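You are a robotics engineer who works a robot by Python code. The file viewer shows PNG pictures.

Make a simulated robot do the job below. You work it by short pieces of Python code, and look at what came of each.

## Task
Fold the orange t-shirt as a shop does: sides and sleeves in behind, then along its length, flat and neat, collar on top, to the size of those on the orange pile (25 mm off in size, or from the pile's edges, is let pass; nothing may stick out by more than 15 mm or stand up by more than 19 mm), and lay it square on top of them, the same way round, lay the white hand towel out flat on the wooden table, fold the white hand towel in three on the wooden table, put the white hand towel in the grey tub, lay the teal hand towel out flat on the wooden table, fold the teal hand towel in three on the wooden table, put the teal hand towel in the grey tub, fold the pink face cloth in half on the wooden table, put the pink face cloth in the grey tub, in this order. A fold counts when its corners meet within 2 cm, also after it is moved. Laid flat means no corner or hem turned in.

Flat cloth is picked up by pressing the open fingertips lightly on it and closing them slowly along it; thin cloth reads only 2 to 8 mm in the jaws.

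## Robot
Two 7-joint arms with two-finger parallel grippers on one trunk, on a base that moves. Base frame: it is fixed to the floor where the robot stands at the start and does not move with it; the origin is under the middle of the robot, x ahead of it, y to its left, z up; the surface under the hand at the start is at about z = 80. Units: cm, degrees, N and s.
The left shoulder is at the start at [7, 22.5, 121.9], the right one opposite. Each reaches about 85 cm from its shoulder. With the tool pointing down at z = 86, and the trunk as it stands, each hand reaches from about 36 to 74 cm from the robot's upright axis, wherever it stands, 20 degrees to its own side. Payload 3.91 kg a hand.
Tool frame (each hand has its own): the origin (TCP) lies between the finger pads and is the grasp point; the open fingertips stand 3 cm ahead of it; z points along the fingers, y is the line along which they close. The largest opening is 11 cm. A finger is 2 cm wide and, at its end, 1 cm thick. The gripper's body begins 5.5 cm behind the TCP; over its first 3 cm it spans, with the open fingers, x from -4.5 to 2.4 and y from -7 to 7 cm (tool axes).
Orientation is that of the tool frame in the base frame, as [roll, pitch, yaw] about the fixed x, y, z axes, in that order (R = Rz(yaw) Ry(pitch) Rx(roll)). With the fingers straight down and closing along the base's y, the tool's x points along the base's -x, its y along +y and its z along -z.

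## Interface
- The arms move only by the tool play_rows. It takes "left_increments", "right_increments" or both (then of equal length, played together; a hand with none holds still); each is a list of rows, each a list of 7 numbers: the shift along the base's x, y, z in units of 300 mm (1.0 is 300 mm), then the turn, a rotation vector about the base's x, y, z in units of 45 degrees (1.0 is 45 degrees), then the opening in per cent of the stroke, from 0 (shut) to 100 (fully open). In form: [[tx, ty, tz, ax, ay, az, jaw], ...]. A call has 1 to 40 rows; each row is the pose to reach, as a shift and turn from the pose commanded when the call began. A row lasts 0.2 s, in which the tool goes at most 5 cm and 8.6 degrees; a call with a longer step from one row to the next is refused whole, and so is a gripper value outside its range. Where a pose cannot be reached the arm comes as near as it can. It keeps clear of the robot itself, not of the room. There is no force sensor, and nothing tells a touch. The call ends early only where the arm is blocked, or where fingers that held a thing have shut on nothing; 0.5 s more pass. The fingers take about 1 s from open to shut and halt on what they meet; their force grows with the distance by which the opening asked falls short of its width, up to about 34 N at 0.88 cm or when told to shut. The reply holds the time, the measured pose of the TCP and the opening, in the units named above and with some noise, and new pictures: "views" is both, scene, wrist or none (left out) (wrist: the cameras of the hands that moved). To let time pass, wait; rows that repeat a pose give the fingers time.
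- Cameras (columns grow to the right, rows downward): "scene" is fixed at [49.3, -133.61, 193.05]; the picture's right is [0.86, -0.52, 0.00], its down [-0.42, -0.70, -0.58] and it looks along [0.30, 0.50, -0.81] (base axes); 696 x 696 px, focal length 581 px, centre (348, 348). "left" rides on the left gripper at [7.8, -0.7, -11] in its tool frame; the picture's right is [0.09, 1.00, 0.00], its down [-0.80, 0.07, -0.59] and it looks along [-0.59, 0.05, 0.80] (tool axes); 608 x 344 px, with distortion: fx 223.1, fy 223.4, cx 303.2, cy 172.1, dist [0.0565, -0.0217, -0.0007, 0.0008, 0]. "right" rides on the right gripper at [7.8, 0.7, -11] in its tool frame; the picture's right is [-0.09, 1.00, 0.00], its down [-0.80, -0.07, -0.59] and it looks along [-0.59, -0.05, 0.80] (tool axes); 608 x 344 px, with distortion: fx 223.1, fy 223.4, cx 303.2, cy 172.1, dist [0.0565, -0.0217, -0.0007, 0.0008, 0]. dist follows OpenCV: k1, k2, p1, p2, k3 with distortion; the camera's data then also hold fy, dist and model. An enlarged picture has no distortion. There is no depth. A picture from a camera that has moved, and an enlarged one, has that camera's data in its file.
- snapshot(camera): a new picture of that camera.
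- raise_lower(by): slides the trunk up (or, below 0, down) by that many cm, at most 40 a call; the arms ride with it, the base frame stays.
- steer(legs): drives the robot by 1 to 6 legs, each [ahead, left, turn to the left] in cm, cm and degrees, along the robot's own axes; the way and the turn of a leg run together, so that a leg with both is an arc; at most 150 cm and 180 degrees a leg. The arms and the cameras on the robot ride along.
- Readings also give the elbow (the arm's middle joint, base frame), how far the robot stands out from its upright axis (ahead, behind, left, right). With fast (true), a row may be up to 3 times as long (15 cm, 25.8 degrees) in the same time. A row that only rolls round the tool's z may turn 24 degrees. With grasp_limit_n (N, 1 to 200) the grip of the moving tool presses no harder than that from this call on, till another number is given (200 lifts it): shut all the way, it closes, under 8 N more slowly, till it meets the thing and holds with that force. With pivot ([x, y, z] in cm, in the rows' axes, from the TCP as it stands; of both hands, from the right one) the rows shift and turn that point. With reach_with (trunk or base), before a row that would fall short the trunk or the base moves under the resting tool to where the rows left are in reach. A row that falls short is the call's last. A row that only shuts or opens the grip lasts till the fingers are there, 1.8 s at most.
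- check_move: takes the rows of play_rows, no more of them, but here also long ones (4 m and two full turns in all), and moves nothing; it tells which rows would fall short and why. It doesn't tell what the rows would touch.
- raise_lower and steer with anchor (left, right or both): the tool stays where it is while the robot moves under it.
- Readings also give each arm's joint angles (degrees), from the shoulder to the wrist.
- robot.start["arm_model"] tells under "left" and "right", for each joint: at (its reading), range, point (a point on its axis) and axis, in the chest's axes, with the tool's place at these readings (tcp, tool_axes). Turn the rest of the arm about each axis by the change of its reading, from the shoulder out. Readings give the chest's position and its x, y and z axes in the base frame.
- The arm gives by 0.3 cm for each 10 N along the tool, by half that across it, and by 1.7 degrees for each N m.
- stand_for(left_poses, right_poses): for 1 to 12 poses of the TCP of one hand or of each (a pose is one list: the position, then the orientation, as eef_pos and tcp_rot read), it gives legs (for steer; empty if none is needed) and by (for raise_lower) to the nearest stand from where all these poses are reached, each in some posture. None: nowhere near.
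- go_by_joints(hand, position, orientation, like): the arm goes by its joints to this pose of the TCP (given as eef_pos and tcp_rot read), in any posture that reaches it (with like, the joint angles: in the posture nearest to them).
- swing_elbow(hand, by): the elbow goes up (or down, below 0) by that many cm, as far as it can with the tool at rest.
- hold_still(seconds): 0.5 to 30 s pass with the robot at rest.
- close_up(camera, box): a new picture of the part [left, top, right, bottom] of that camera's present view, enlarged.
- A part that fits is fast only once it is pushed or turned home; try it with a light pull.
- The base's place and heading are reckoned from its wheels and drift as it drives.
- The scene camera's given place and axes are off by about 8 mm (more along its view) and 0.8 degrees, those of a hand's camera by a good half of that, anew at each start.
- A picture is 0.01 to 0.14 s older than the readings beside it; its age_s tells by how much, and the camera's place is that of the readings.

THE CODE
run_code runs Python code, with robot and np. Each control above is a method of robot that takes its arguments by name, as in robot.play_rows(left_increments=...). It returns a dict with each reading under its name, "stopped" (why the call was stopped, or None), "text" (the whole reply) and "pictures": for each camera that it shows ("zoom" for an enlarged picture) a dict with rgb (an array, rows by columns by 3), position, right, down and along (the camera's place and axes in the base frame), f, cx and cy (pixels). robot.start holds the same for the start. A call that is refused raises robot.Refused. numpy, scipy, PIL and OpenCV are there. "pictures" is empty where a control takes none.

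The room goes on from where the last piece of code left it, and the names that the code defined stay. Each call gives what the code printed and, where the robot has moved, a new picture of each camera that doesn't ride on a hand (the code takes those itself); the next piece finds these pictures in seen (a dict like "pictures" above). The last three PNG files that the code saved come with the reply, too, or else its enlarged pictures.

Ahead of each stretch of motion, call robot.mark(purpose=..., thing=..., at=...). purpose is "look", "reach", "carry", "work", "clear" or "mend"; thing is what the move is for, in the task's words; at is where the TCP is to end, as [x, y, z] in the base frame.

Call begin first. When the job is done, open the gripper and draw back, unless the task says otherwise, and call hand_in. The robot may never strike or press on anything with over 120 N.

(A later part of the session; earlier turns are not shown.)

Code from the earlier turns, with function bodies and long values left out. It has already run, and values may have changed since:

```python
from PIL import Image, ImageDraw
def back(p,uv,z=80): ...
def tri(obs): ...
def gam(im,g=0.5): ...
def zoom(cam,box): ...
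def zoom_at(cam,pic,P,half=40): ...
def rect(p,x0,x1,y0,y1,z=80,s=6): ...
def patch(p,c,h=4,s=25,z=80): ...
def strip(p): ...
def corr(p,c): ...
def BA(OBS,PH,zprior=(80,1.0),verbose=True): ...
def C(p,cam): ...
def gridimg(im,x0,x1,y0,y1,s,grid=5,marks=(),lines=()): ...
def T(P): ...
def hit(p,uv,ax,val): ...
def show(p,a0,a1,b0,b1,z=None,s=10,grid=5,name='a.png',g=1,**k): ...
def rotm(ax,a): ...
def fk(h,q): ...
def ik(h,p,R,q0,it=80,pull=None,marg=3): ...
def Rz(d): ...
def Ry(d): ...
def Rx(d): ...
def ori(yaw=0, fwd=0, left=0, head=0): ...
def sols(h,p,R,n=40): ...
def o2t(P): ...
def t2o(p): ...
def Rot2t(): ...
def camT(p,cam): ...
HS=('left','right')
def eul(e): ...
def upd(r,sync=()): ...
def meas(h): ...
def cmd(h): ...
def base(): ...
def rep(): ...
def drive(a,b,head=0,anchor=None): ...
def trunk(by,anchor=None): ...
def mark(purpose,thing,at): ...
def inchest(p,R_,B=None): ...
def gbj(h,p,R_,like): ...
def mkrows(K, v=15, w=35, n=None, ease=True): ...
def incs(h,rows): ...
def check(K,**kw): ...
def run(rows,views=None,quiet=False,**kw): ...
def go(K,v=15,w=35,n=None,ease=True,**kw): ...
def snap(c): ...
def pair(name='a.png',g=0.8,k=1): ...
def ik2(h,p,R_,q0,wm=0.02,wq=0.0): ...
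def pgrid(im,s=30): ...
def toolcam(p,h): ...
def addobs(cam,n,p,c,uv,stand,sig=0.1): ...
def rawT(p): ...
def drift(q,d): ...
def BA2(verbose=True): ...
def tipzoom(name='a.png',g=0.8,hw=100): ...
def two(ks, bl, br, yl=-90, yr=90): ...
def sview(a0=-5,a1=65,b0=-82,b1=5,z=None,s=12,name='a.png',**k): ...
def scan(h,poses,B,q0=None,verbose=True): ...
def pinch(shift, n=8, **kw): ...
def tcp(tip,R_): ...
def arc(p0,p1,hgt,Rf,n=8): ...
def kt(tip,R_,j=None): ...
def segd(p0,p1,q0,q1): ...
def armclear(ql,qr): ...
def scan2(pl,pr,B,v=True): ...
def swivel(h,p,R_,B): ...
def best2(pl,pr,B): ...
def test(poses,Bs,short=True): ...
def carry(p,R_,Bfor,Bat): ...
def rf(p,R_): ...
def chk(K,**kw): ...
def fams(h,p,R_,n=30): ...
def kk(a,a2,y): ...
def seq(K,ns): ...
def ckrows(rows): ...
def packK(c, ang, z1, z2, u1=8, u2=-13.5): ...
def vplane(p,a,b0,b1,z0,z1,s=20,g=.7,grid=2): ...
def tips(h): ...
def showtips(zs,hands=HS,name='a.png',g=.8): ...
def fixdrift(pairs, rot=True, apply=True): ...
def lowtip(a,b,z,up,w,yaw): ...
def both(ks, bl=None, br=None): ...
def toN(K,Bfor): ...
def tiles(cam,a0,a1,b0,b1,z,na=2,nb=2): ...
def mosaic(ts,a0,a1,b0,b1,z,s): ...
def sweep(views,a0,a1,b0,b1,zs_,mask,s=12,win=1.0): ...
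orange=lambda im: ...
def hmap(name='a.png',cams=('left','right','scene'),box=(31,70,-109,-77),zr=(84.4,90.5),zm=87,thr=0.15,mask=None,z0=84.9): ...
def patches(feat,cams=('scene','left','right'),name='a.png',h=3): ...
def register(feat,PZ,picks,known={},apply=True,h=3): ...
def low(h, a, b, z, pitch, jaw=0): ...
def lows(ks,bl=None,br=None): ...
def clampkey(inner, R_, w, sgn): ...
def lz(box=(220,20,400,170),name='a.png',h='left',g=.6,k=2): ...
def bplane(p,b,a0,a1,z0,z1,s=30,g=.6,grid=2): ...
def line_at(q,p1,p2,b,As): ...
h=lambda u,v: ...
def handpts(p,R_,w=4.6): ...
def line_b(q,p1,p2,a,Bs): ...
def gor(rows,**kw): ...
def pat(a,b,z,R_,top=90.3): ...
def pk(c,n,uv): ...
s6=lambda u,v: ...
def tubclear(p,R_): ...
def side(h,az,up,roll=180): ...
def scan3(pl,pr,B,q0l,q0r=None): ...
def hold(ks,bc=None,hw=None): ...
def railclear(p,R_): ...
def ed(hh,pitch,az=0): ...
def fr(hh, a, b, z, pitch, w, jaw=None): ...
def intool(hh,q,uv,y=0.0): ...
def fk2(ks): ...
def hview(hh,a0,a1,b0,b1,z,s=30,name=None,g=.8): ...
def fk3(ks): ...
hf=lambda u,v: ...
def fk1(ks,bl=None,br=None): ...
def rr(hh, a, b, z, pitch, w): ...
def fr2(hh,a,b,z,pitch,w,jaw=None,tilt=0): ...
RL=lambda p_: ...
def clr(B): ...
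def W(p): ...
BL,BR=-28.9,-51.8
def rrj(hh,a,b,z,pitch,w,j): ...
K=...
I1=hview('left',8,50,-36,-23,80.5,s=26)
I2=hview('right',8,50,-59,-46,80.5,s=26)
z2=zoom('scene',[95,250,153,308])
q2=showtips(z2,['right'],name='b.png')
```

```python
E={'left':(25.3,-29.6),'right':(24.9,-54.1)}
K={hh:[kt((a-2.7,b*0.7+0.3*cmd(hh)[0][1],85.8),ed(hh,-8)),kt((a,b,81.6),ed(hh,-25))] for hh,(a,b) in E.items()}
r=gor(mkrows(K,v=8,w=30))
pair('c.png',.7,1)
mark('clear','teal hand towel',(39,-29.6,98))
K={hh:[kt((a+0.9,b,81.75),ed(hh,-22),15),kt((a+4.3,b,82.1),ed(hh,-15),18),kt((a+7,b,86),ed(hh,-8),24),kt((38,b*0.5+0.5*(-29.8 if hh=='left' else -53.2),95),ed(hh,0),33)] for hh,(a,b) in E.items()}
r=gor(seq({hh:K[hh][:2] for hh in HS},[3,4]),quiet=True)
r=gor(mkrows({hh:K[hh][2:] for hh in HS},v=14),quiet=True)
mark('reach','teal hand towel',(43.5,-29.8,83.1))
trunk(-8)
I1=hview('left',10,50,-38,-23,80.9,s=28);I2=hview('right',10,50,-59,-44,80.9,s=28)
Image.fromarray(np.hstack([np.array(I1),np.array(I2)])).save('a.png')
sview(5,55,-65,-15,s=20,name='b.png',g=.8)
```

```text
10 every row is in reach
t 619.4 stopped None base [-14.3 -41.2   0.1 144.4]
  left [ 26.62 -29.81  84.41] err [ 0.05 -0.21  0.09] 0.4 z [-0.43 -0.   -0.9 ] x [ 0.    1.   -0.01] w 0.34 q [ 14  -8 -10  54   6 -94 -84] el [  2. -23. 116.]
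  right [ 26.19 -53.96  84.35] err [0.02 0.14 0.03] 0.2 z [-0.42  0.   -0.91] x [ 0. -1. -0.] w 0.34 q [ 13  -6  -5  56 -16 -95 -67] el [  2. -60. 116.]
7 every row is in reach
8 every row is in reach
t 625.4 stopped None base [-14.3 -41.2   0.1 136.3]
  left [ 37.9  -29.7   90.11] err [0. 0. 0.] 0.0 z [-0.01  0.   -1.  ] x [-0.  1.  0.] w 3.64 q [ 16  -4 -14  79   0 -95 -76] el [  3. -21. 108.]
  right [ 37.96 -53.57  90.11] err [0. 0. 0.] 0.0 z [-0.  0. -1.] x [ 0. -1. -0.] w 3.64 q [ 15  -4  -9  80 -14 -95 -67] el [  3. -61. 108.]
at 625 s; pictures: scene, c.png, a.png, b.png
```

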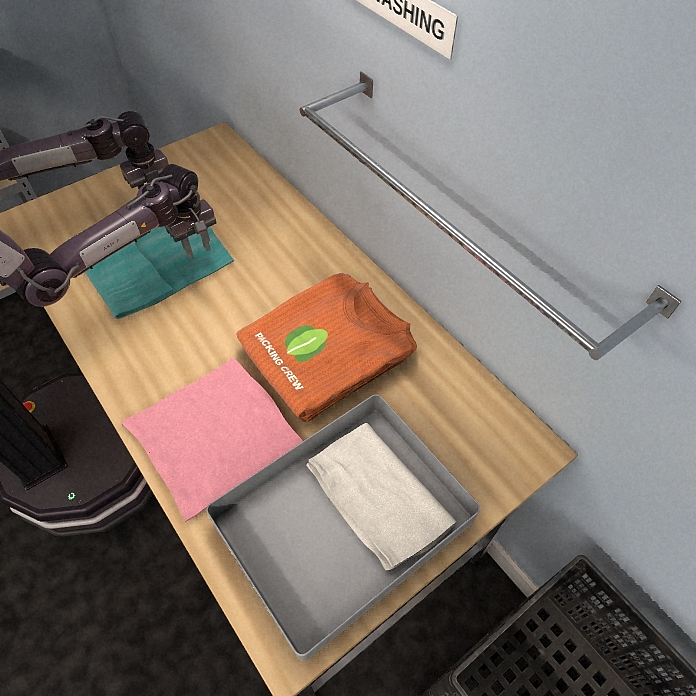

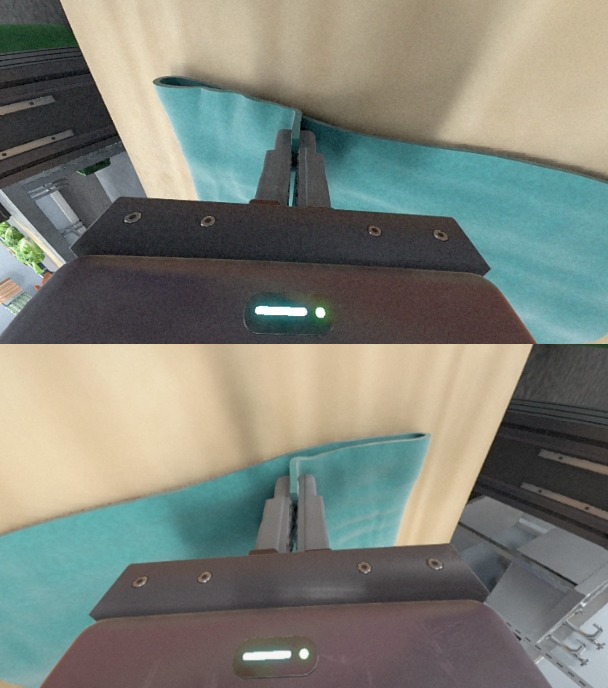

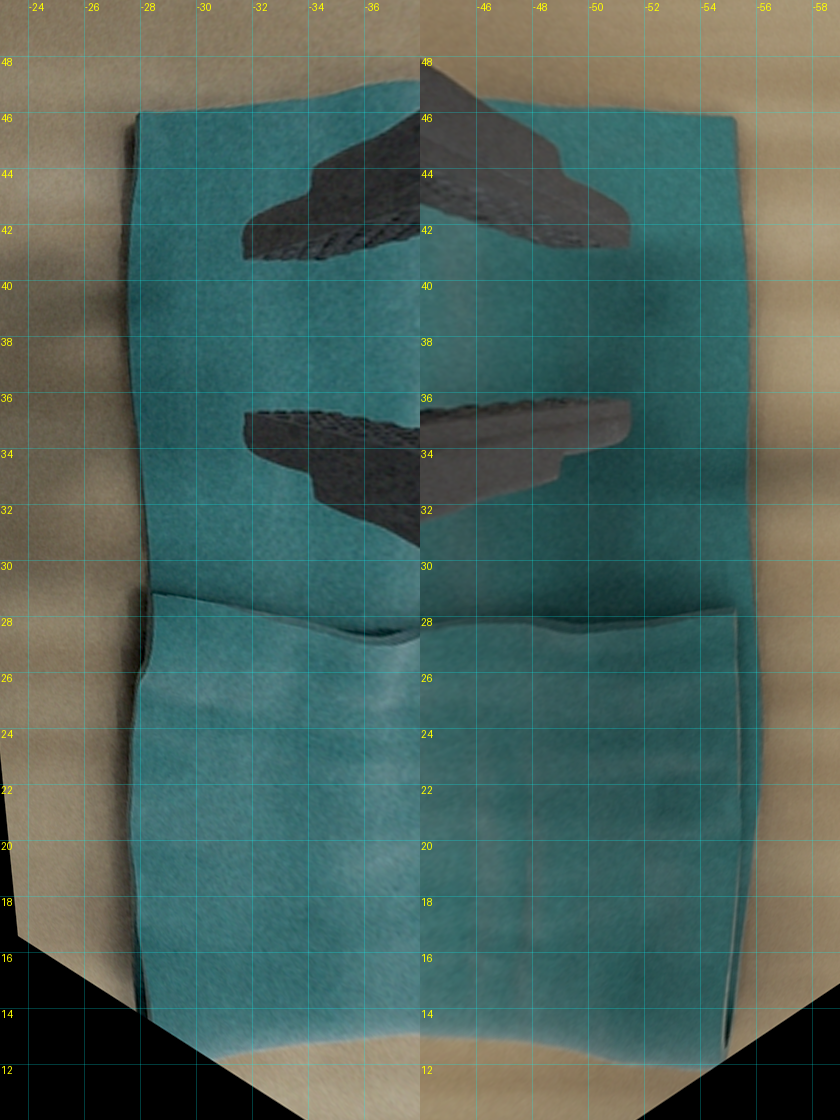

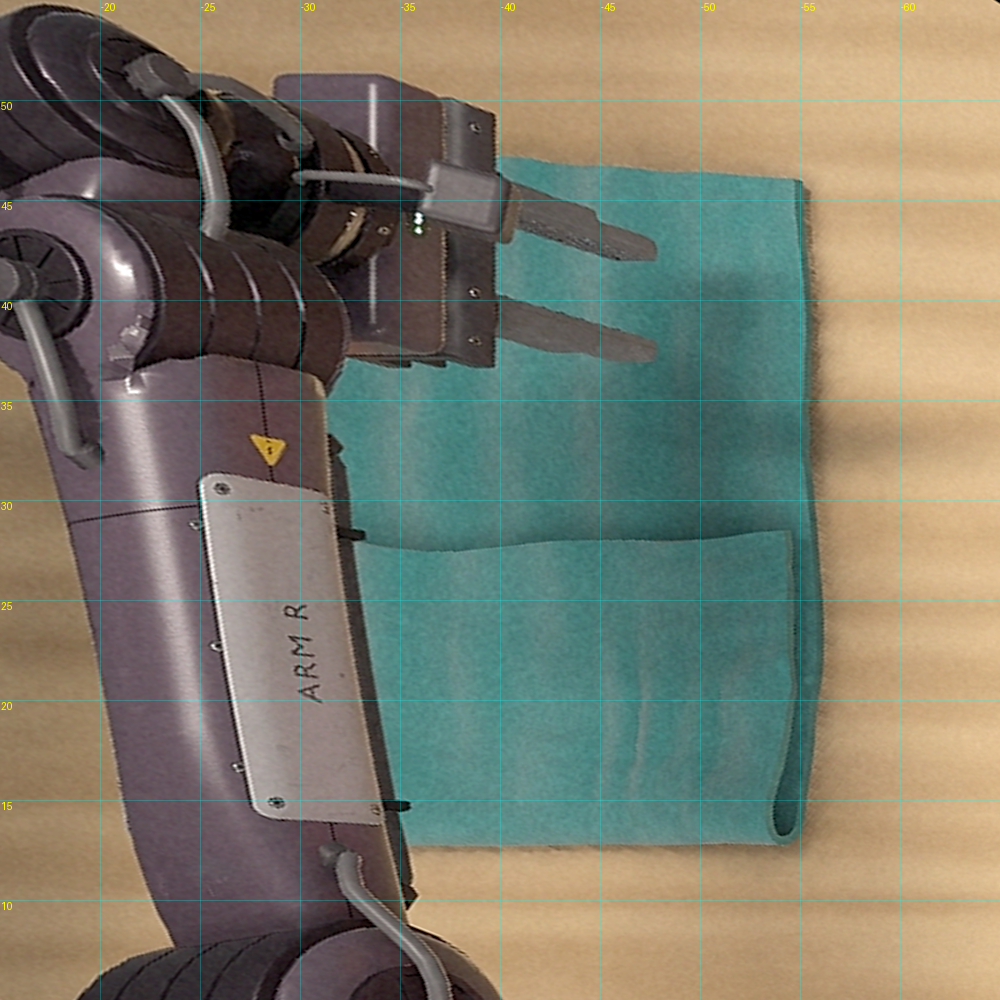

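```python
P={'left':(46.1,-29.9),'right':(46.0,-53.2)}
K={hh:[kt((a-1.6,b,83.3),ed(hh,-3),35),kt((a-1.5,b,80.05),ed(hh,-3),35)] for hh,(a,b) in P.items()}
r=gor(mkrows(K,v=8))
pair('a.png',.7,1)
r=pinch({hh:(-1.3,0,0.03) for hh in HS},n=7)
ql=lz((245,80,355,170),'l.png','left',g=.5,k=1);qr=lz((245,80,355,170),'r.png','right',g=.5,k=1)
Image.fromarray(np.hstack([np.array(Image.open('l.png')),np.array(Image.open('r.png'))])).save('b.png')
z2=zoom('scene',[195,225,253,283]);Image.fromarray(gam(z2['rgb'],.7)).save('c.png')
```

```text
9 every row is in reach
t 628.0 stopped None base [-14.3 -41.2   0.1 136.3]
  left [ 44.86 -29.92  83.21] err [ 0.1  -0.02  0.16] 0.4 z [-0.05 -0.01 -1.  ] x [ 0.    1.   -0.01] w 3.67 q [ 36  -7  -9  38  -2 -78 -77] el [ 12. -23. 114.]
  right [ 44.73 -53.25  83.19] err [ 0.08 -0.05  0.14] 0.4 z [-0.06 -0.01 -1.  ] x [ 0.   -1.    0.01] w 3.67 q [ 36  -5 -10  39 -11 -78 -68] el [ 12. -61. 114.]
t 630.0 stopped None base [-14.3 -41.2   0.1 136.3]
  left [ 43.7  -29.97  83.3 ] err [ 0.25 -0.07  0.22] 0.6 z [-0.05 -0.01 -1.  ] x [ 0.    1.   -0.01] w 0.41 q [ 32  -7 -10  45  -2 -80 -76] el [ 10. -22. 112.]
  right [ 43.55 -53.25  83.28] err [ 0.19 -0.05  0.2 ] 0.5 z [-0.05 -0.   -1.  ] x [ 0.01 -1.    0.  ] w 0.41 q [ 32  -4 -10  46 -12 -80 -68] el [ 10. -61. 112.]
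at 630 s; pictures: scene, r.png, b.png, c.png
```

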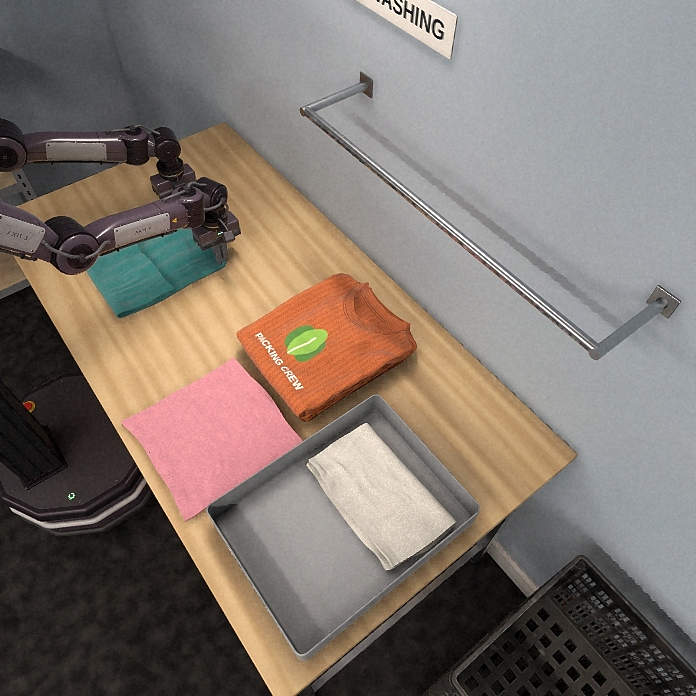

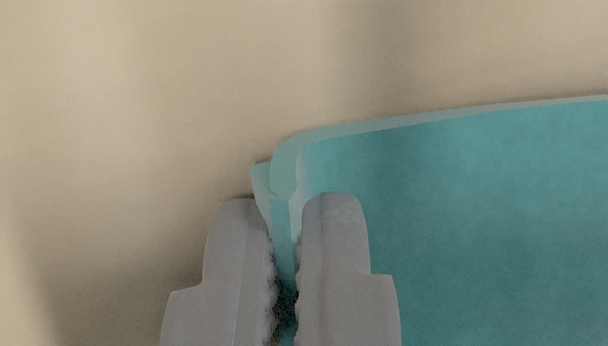

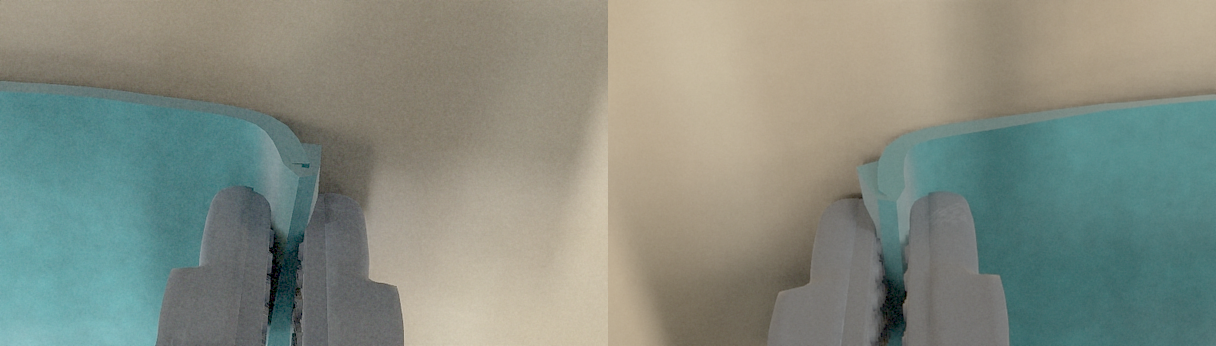

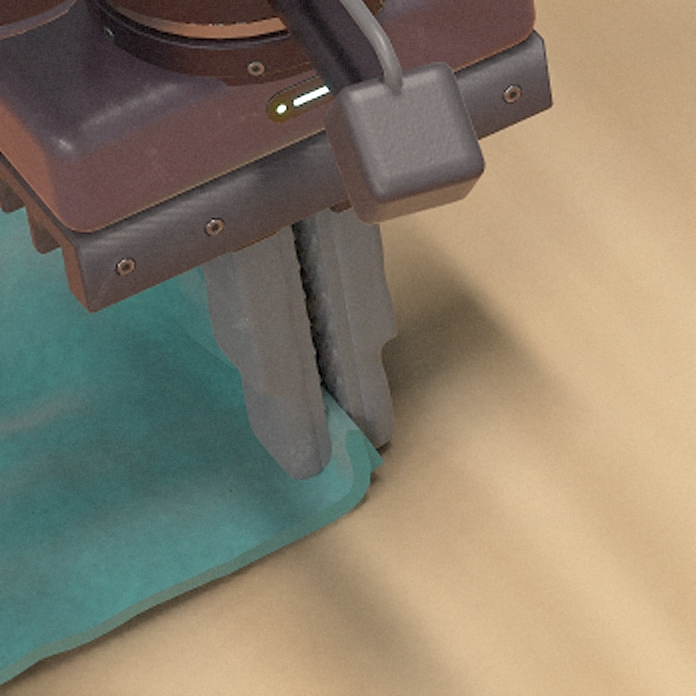

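```python
mark('work','teal hand towel',(13,-30,84.6))
r=gor(mkrows(fk3([(41.7,41.6,84.4,4,-29.9,-53.2),(36.4,36.4,89.1,18,-29.9,-53.2),(28.9,28.9,90.9,33,-30.0,-53.1),(21.2,21.2,87.9,47,-30.0,-53.1),(16.4,16.5,83.8,55,-30.05,-53.05)]),v=11))
sview(3,40,-62,-20,s=24,name='a.png',z=81.3,g=.75)
pair('b.png',.7,2)
z2=zoom('scene',[95,258,180,343]);Image.fromarray(gam(z2['rgb'],.7)).save('c.png')
```

```text
19 every row is in reach
t 635.1 stopped None base [-14.3 -41.2   0.1 136.4]
  left [ 14.02 -30.06  85.41] err [ 0.08 -0.01 -0.11] 0.3 z [ 0.82 -0.   -0.57] x [ 0.  1. -0.] w 0.41 q [ -8  35 -84 102  72 -26 -64] el [-11.  -3. 111.]
  right [ 14.08 -53.11  85.47] err [ 0.04 -0.06 -0.05] 0.3 z [ 0.82 -0.   -0.57] x [ 0.   -1.    0.01] w 0.41 q [ -6  36 -86 102  73 -28 -63] el [-10. -80. 111.]
at 635 s; pictures: scene, a.png, b.png, c.png
```

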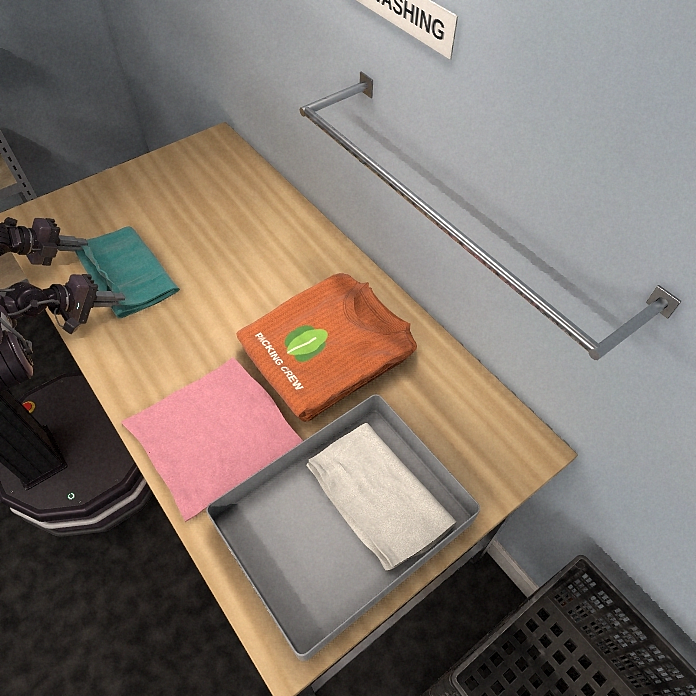

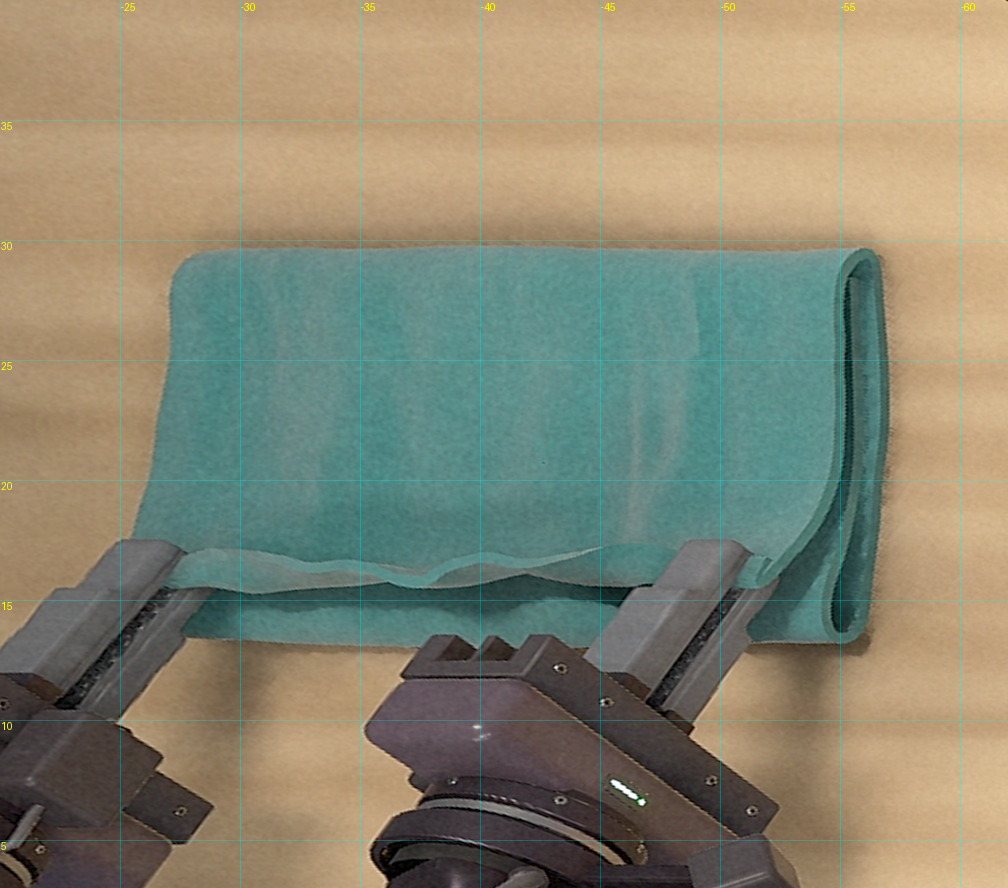

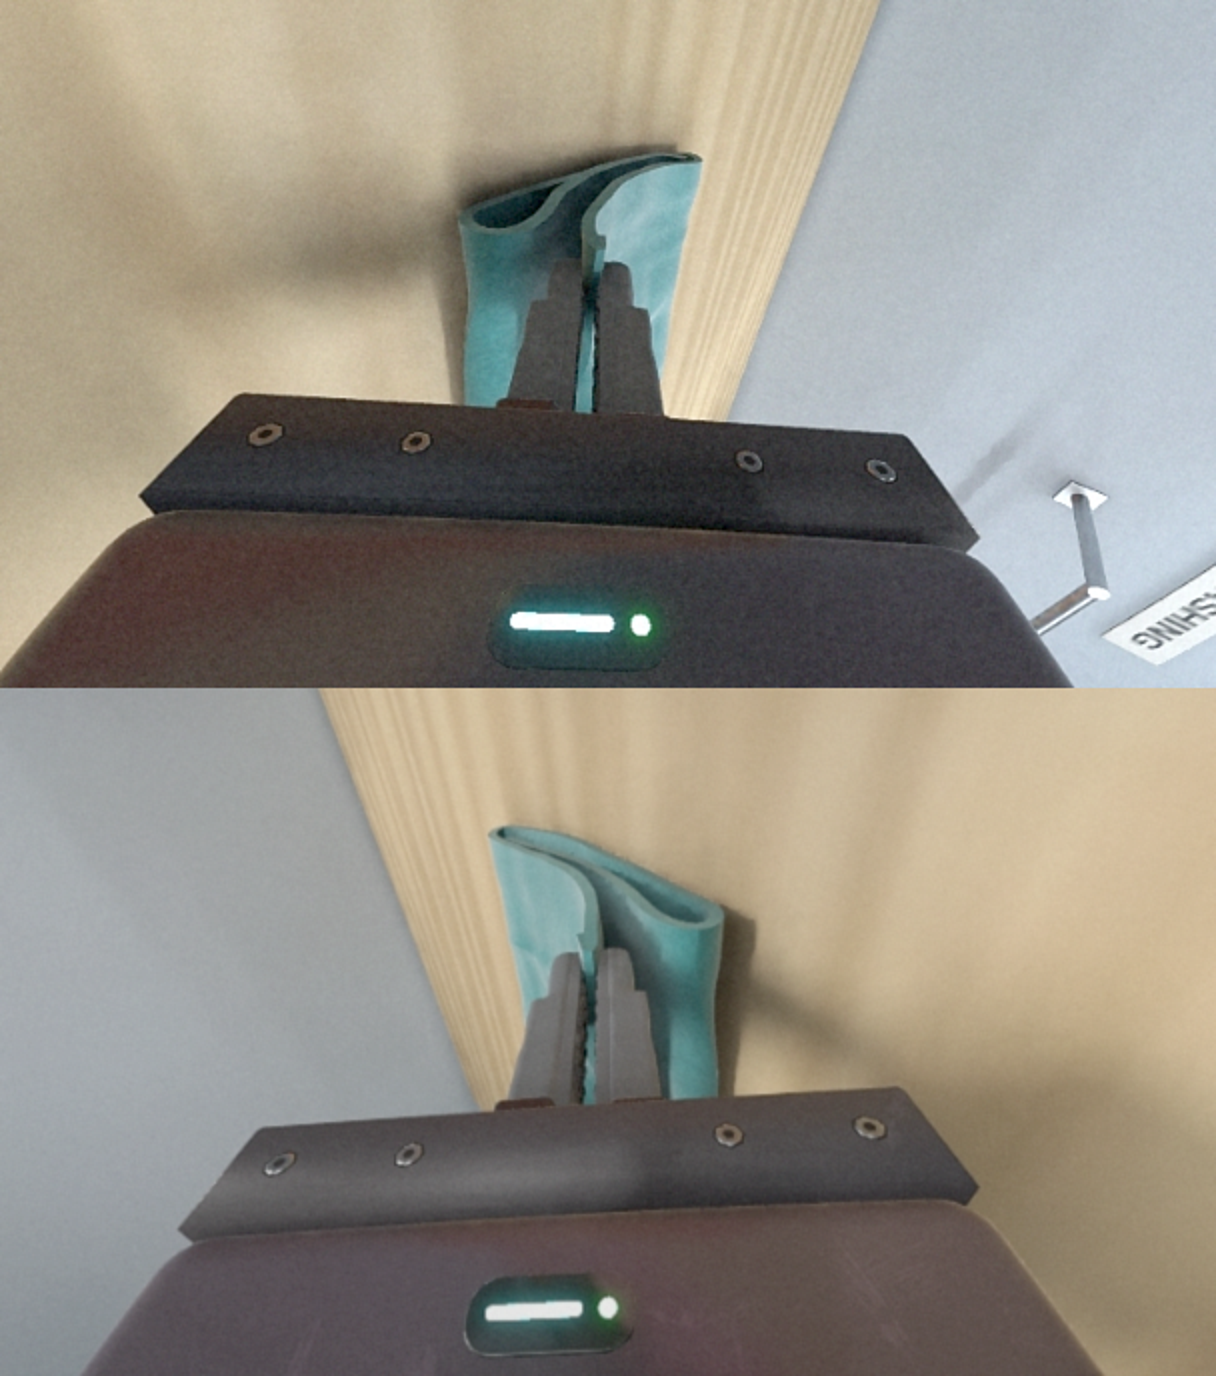

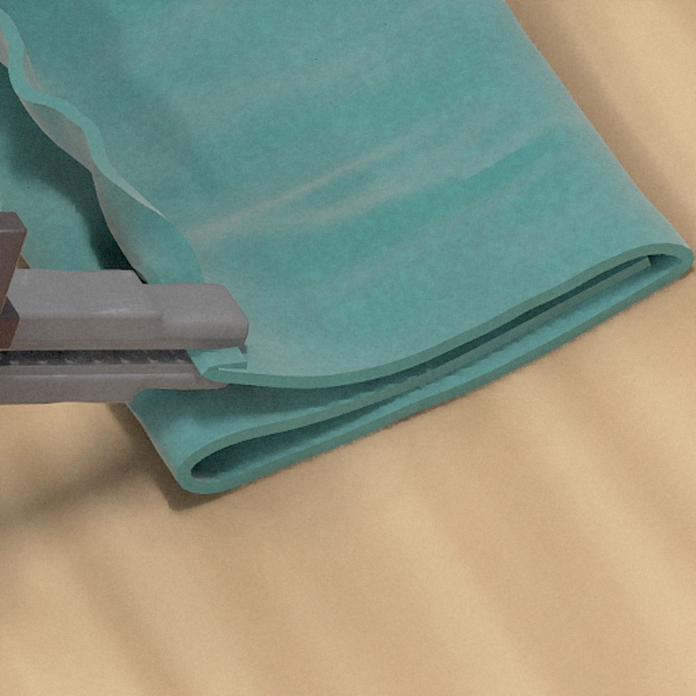

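```python
bl,br=-30.05,-53.05
r=gor(seq(fk3([(15.55,15.7,83.0,55,bl,br),(15.65,15.8,83.5,55,bl,br,17)]),[3,3]),quiet=True)
mark('clear','teal hand towel',(7.5,-30,86.5))
r=gor(mkrows(fk3([(13.6,13.7,83.4,55,bl,br,17),(11.5,11.6,83.2,53,bl,br,17),(9.7,9.8,84.8,48,bl,br,17)]),v=6))
sview(3,40,-62,-20,s=24,name='a.png',z=81.5,g=.75)
ql=lz((265,45,385,115),'l.png','left',k=2,g=.5);qr=lz((210,45,330,115),'r.png','right',k=2,g=.5)
Image.fromarray(np.vstack([np.array(Image.open('l.png')),np.array(Image.open('r.png'))])).save('b.png')
z3=zoom('scene',[60,218,118,276]);q3=camT(z3,'scene');z2=zoom('scene',[95,258,180,343]);q2=camT(z2,'scene')
Image.fromarray(np.hstack([gam(z3['rgb'],.7),gam(z2['rgb'],.7)])).save('c.png')
```

```text
6 every row is in reach
8 every row is in reach
t 639.2 stopped None base [-14.3 -41.2   0.1 136.4]
  left [  7.49 -30.12  86.77] err [ 0.02 -0.07 -0.04] 0.4 z [ 0.74 -0.   -0.67] x [0.01 1.   0.  ] w 1.9 q [-22  36 -76 111  71 -24 -73] el [-17.  -3. 113.]
  right [  7.5  -53.17  86.76] err [-0.07 -0.12 -0.05] 0.1 z [ 0.74  0.   -0.67] x [ 0. -1.  0.] w 1.9 q [-21  38 -77 111  72 -24 -71] el [-16. -80. 113.]
at 639 s; pictures: scene, r.png, b.png, c.png
```

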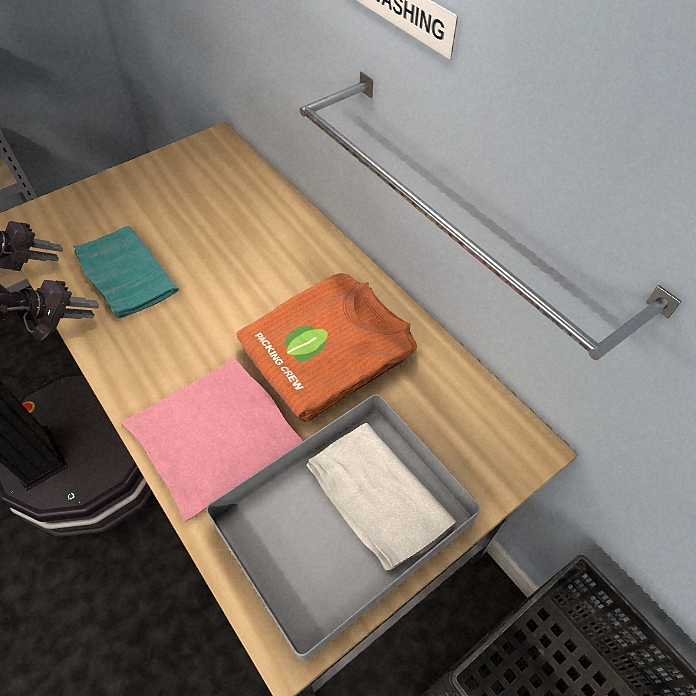

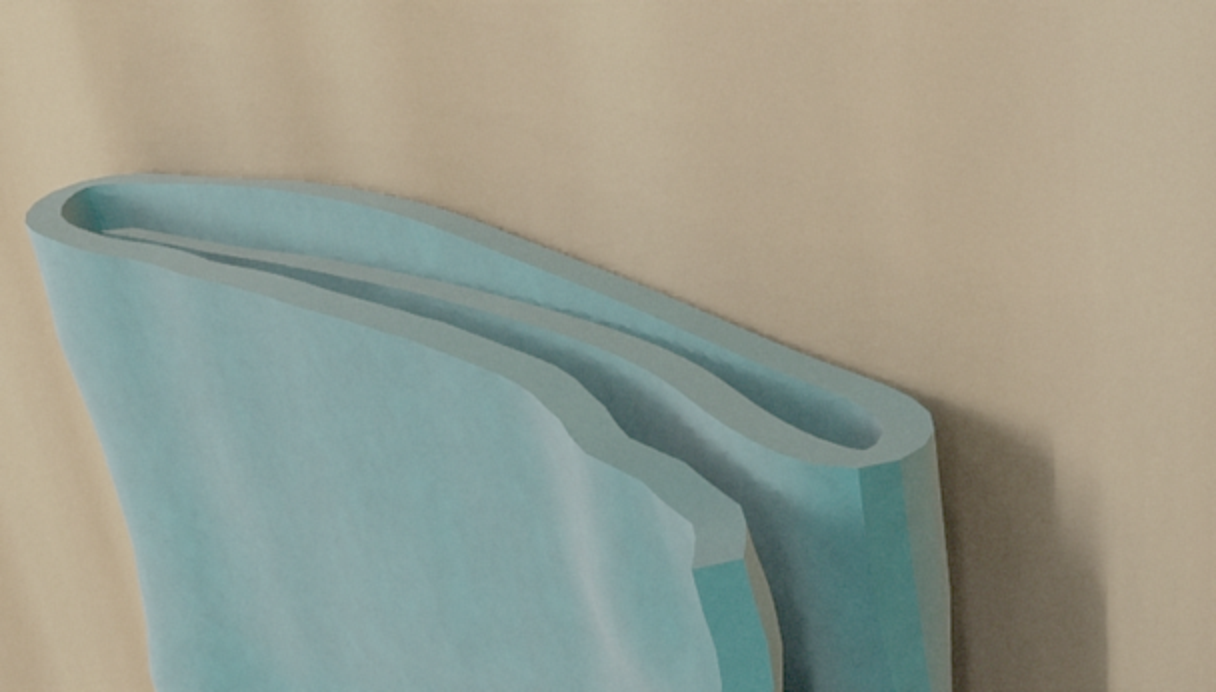

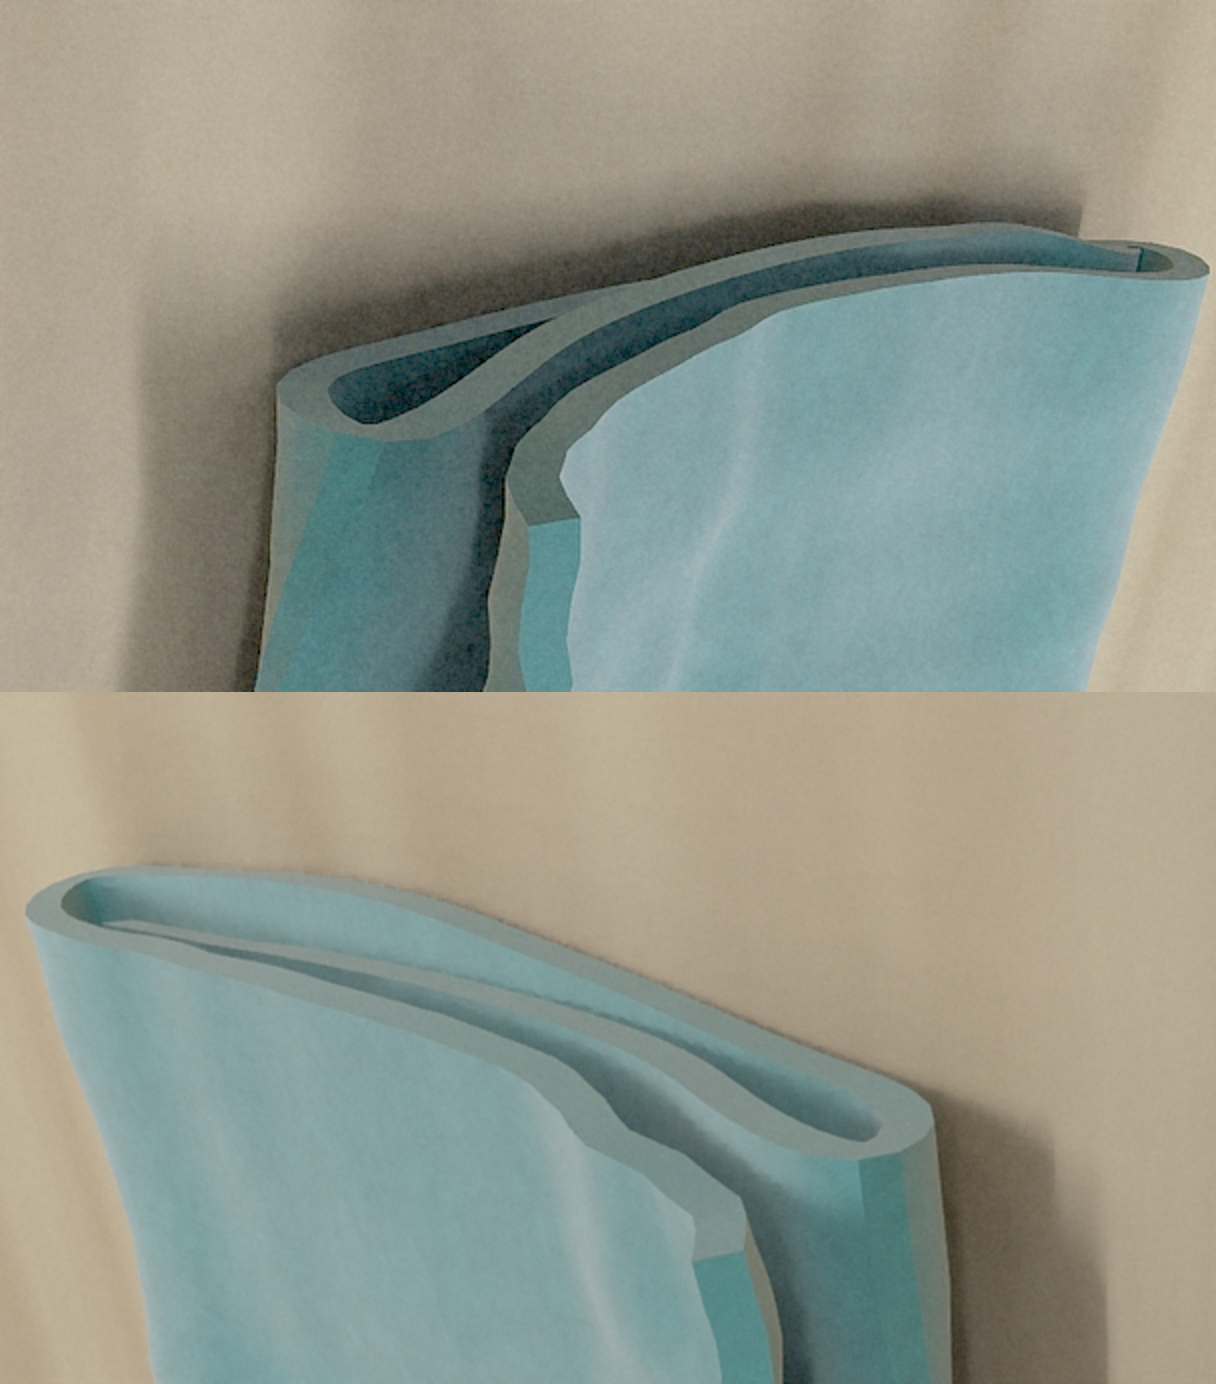

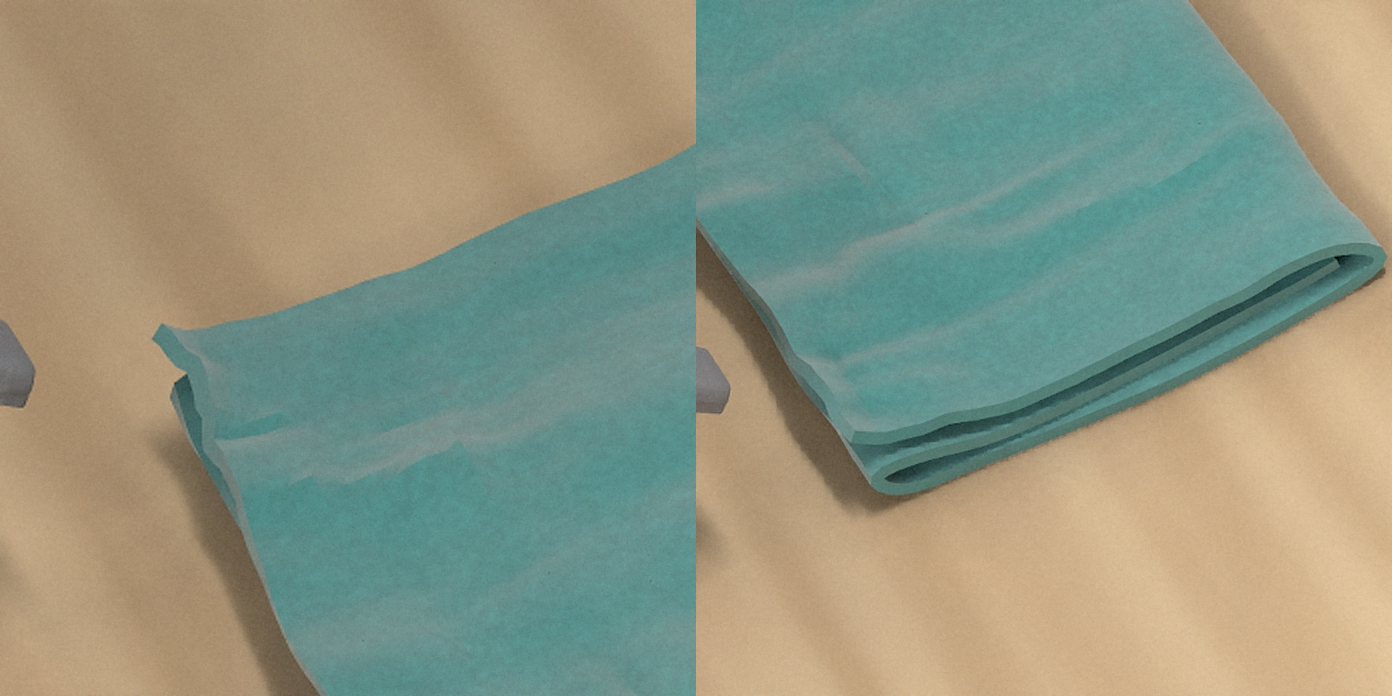

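```python
cl=tri([(q3,(158,331)),(ql,hf(554,521))]);nl=tri([(q3,(178,392)),(ql,hf(325,420))])
cr=tri([(q2,(157,438)),(qr,hf(719,564))]);nr=tri([(q2,(181,481)),(qr,hf(895,445))])
ir=tri([(q2,(640,264)),(qr,hf(112,233))]);f2=tri([(q2,(684,259)),(qr,hf(72,192))])
for n,x in(('cl',cl),('nl',nl),('cr',cr),('nr',nr),('ir',ir),('f2',f2)):print(n,x[0].round(2),x[1])
print((cl[0]-nl[0]).round(2),np.linalg.norm(cl[0]-nl[0]).round(2),(cr[0]-nr[0]).round(2),np.linalg.norm(cr[0]-nr[0]).round(2))
sview(3,40,-62,-20,s=24,name='a.png',z=81.5,g=.75)
```

```text
cl [ 13.71 -28.15  83.5 ] [0.05, 0.05]
nl [ 13.43 -27.83  81.42] [0.14, 0.14]
cr [ 13.26 -54.84  83.04] [0.08, 0.08]
nr [ 13.24 -55.22  81.23] [0.17, 0.17]
ir [ 28.18 -55.37  80.98] [0.1, 0.1]
f2 [ 29.42 -55.74  80.79] [0.04, 0.04]
[ 0.28 -0.32  2.09] 2.13 [0.02 0.38 1.8 ] 1.84
at 639 s; pictures: a.png
```

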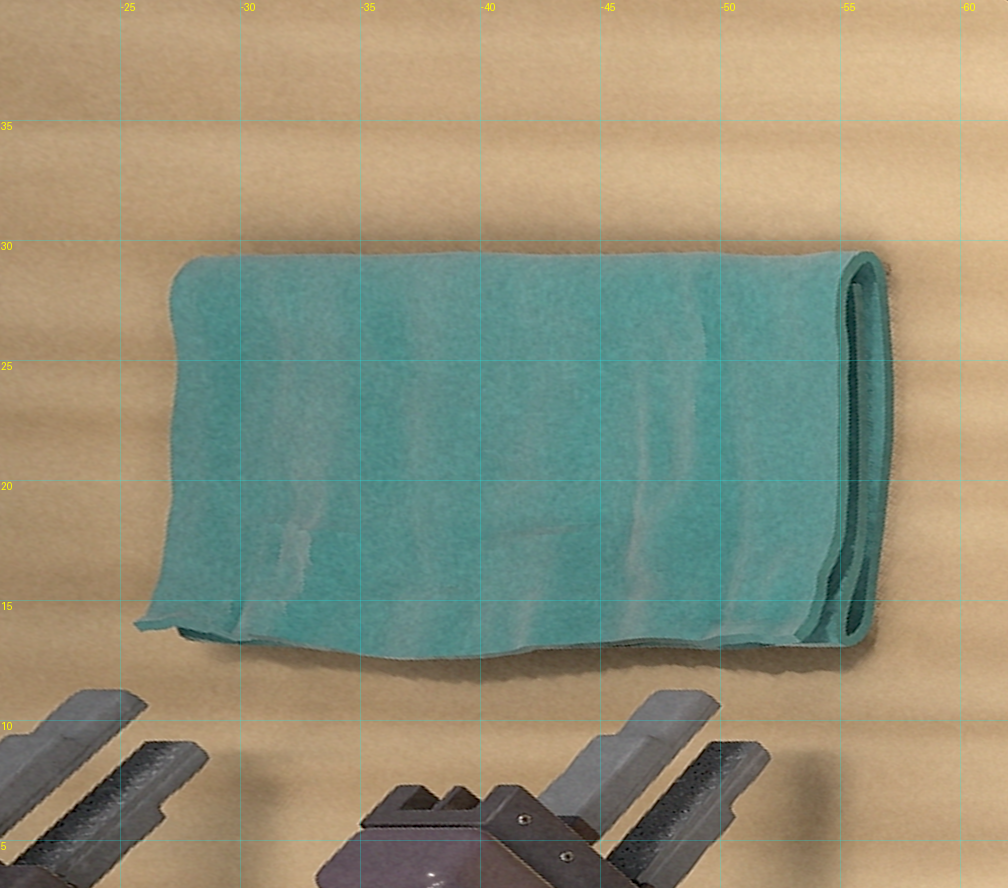

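```python
BL,BR=-29.5,-53.5
mark('work','teal hand towel',fr('left',13.3,BL,81.0,4,5)[0])
trunk(8)
K={hh:[fr(hh,14.2,b,89,22,5),fr(hh,15.8,b,85,7,5),fr(hh,15.5,b,83.0,4,5),fr(hh,13.6,b,82.2,4,5),fr(hh,13.2,b,81.0,4,5)] for hh,b in(('left',BL),('right',BR))}
r=gor(mkrows(K,v=7))
pair('a.png',.7,1)
r=gor(mkrows({hh:[fr(hh,13.4,b,83.6,4,5),fr(hh,15.6,b*0.5+0.5*b2,85,5,5)] for hh,b,b2 in(('left',BL,-30.2),('right',BR,-52.8))},v=8))
ql=lz((235,60,375,150),'l.png','left',k=2,g=.5);qr=lz((235,60,375,150),'r.png','right',k=2,g=.5)
Image.fromarray(np.vstack([np.array(Image.open('l.png')),np.array(Image.open('r.png'))])).save('b.png')
z2=zoom('scene',[95,258,180,343]);q2=camT(z2,'scene');Image.fromarray(gam(z2['rgb'],.7)).save('c.png')
```

```text
t 640.7 stopped None base [-14.3 -41.2   0.1 144.4]
  left [  7.52 -30.12  94.68] err [0. 0. 0.] 0.0 z [ 0.74 -0.   -0.67] x [0.01 1.   0.  ] w 1.9 q [-22  35 -76 110  71 -24 -73] el [-17.  -3. 121.]
  right [  7.63 -53.16  94.67] err [0. 0. 0.] 0.0 z [ 0.75 -0.   -0.67] x [-0. -1.  0.] w 1.9 q [-21  38 -77 111  72 -24 -71] el [-16. -80. 121.]
13 every row is in reach
t 643.9 stopped None base [-14.3 -41.2   0.1 144.4]
  left [ 10.54 -29.47  83.91] err [0.04 0.03 0.09] 0.2 z [ 0.07 -0.   -1.  ] x [-0.  1. -0.] w 5.03 q [-23  20 -34 100   0 -66 -52] el [-17.  -9. 118.]
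  right [ 10.49 -53.48  83.9 ] err [-0.01  0.02  0.08] 0.0 z [ 0.07  0.   -1.  ] x [ 0. -1.  0.] w 5.0 q [-23  22 -34 100  -4 -66 -47] el [-17. -74. 118.]
6 every row is in reach
t 645.6 stopped None base [-14.3 -41.2   0.1 144.4]
  left [ 12.86 -29.8   87.8 ] err [0.02 0.05 0.03] 0.2 z [ 0.09 -0.   -1.  ] x [-0.  1. -0.] w 5.03 q [-23  20 -32 106  -2 -72 -52] el [-17. -10. 117.]
  right [ 12.83 -53.19  87.83] err [-0.02 -0.04  0.06] 0.4 z [ 0.08  0.   -1.  ] x [ 0. -1. -0.] w 5.0 q [-23  21 -30 106  -7 -72 -47] el [-17. -73. 118.]
at 646 s; pictures: scene, r.png, b.png, c.png
```

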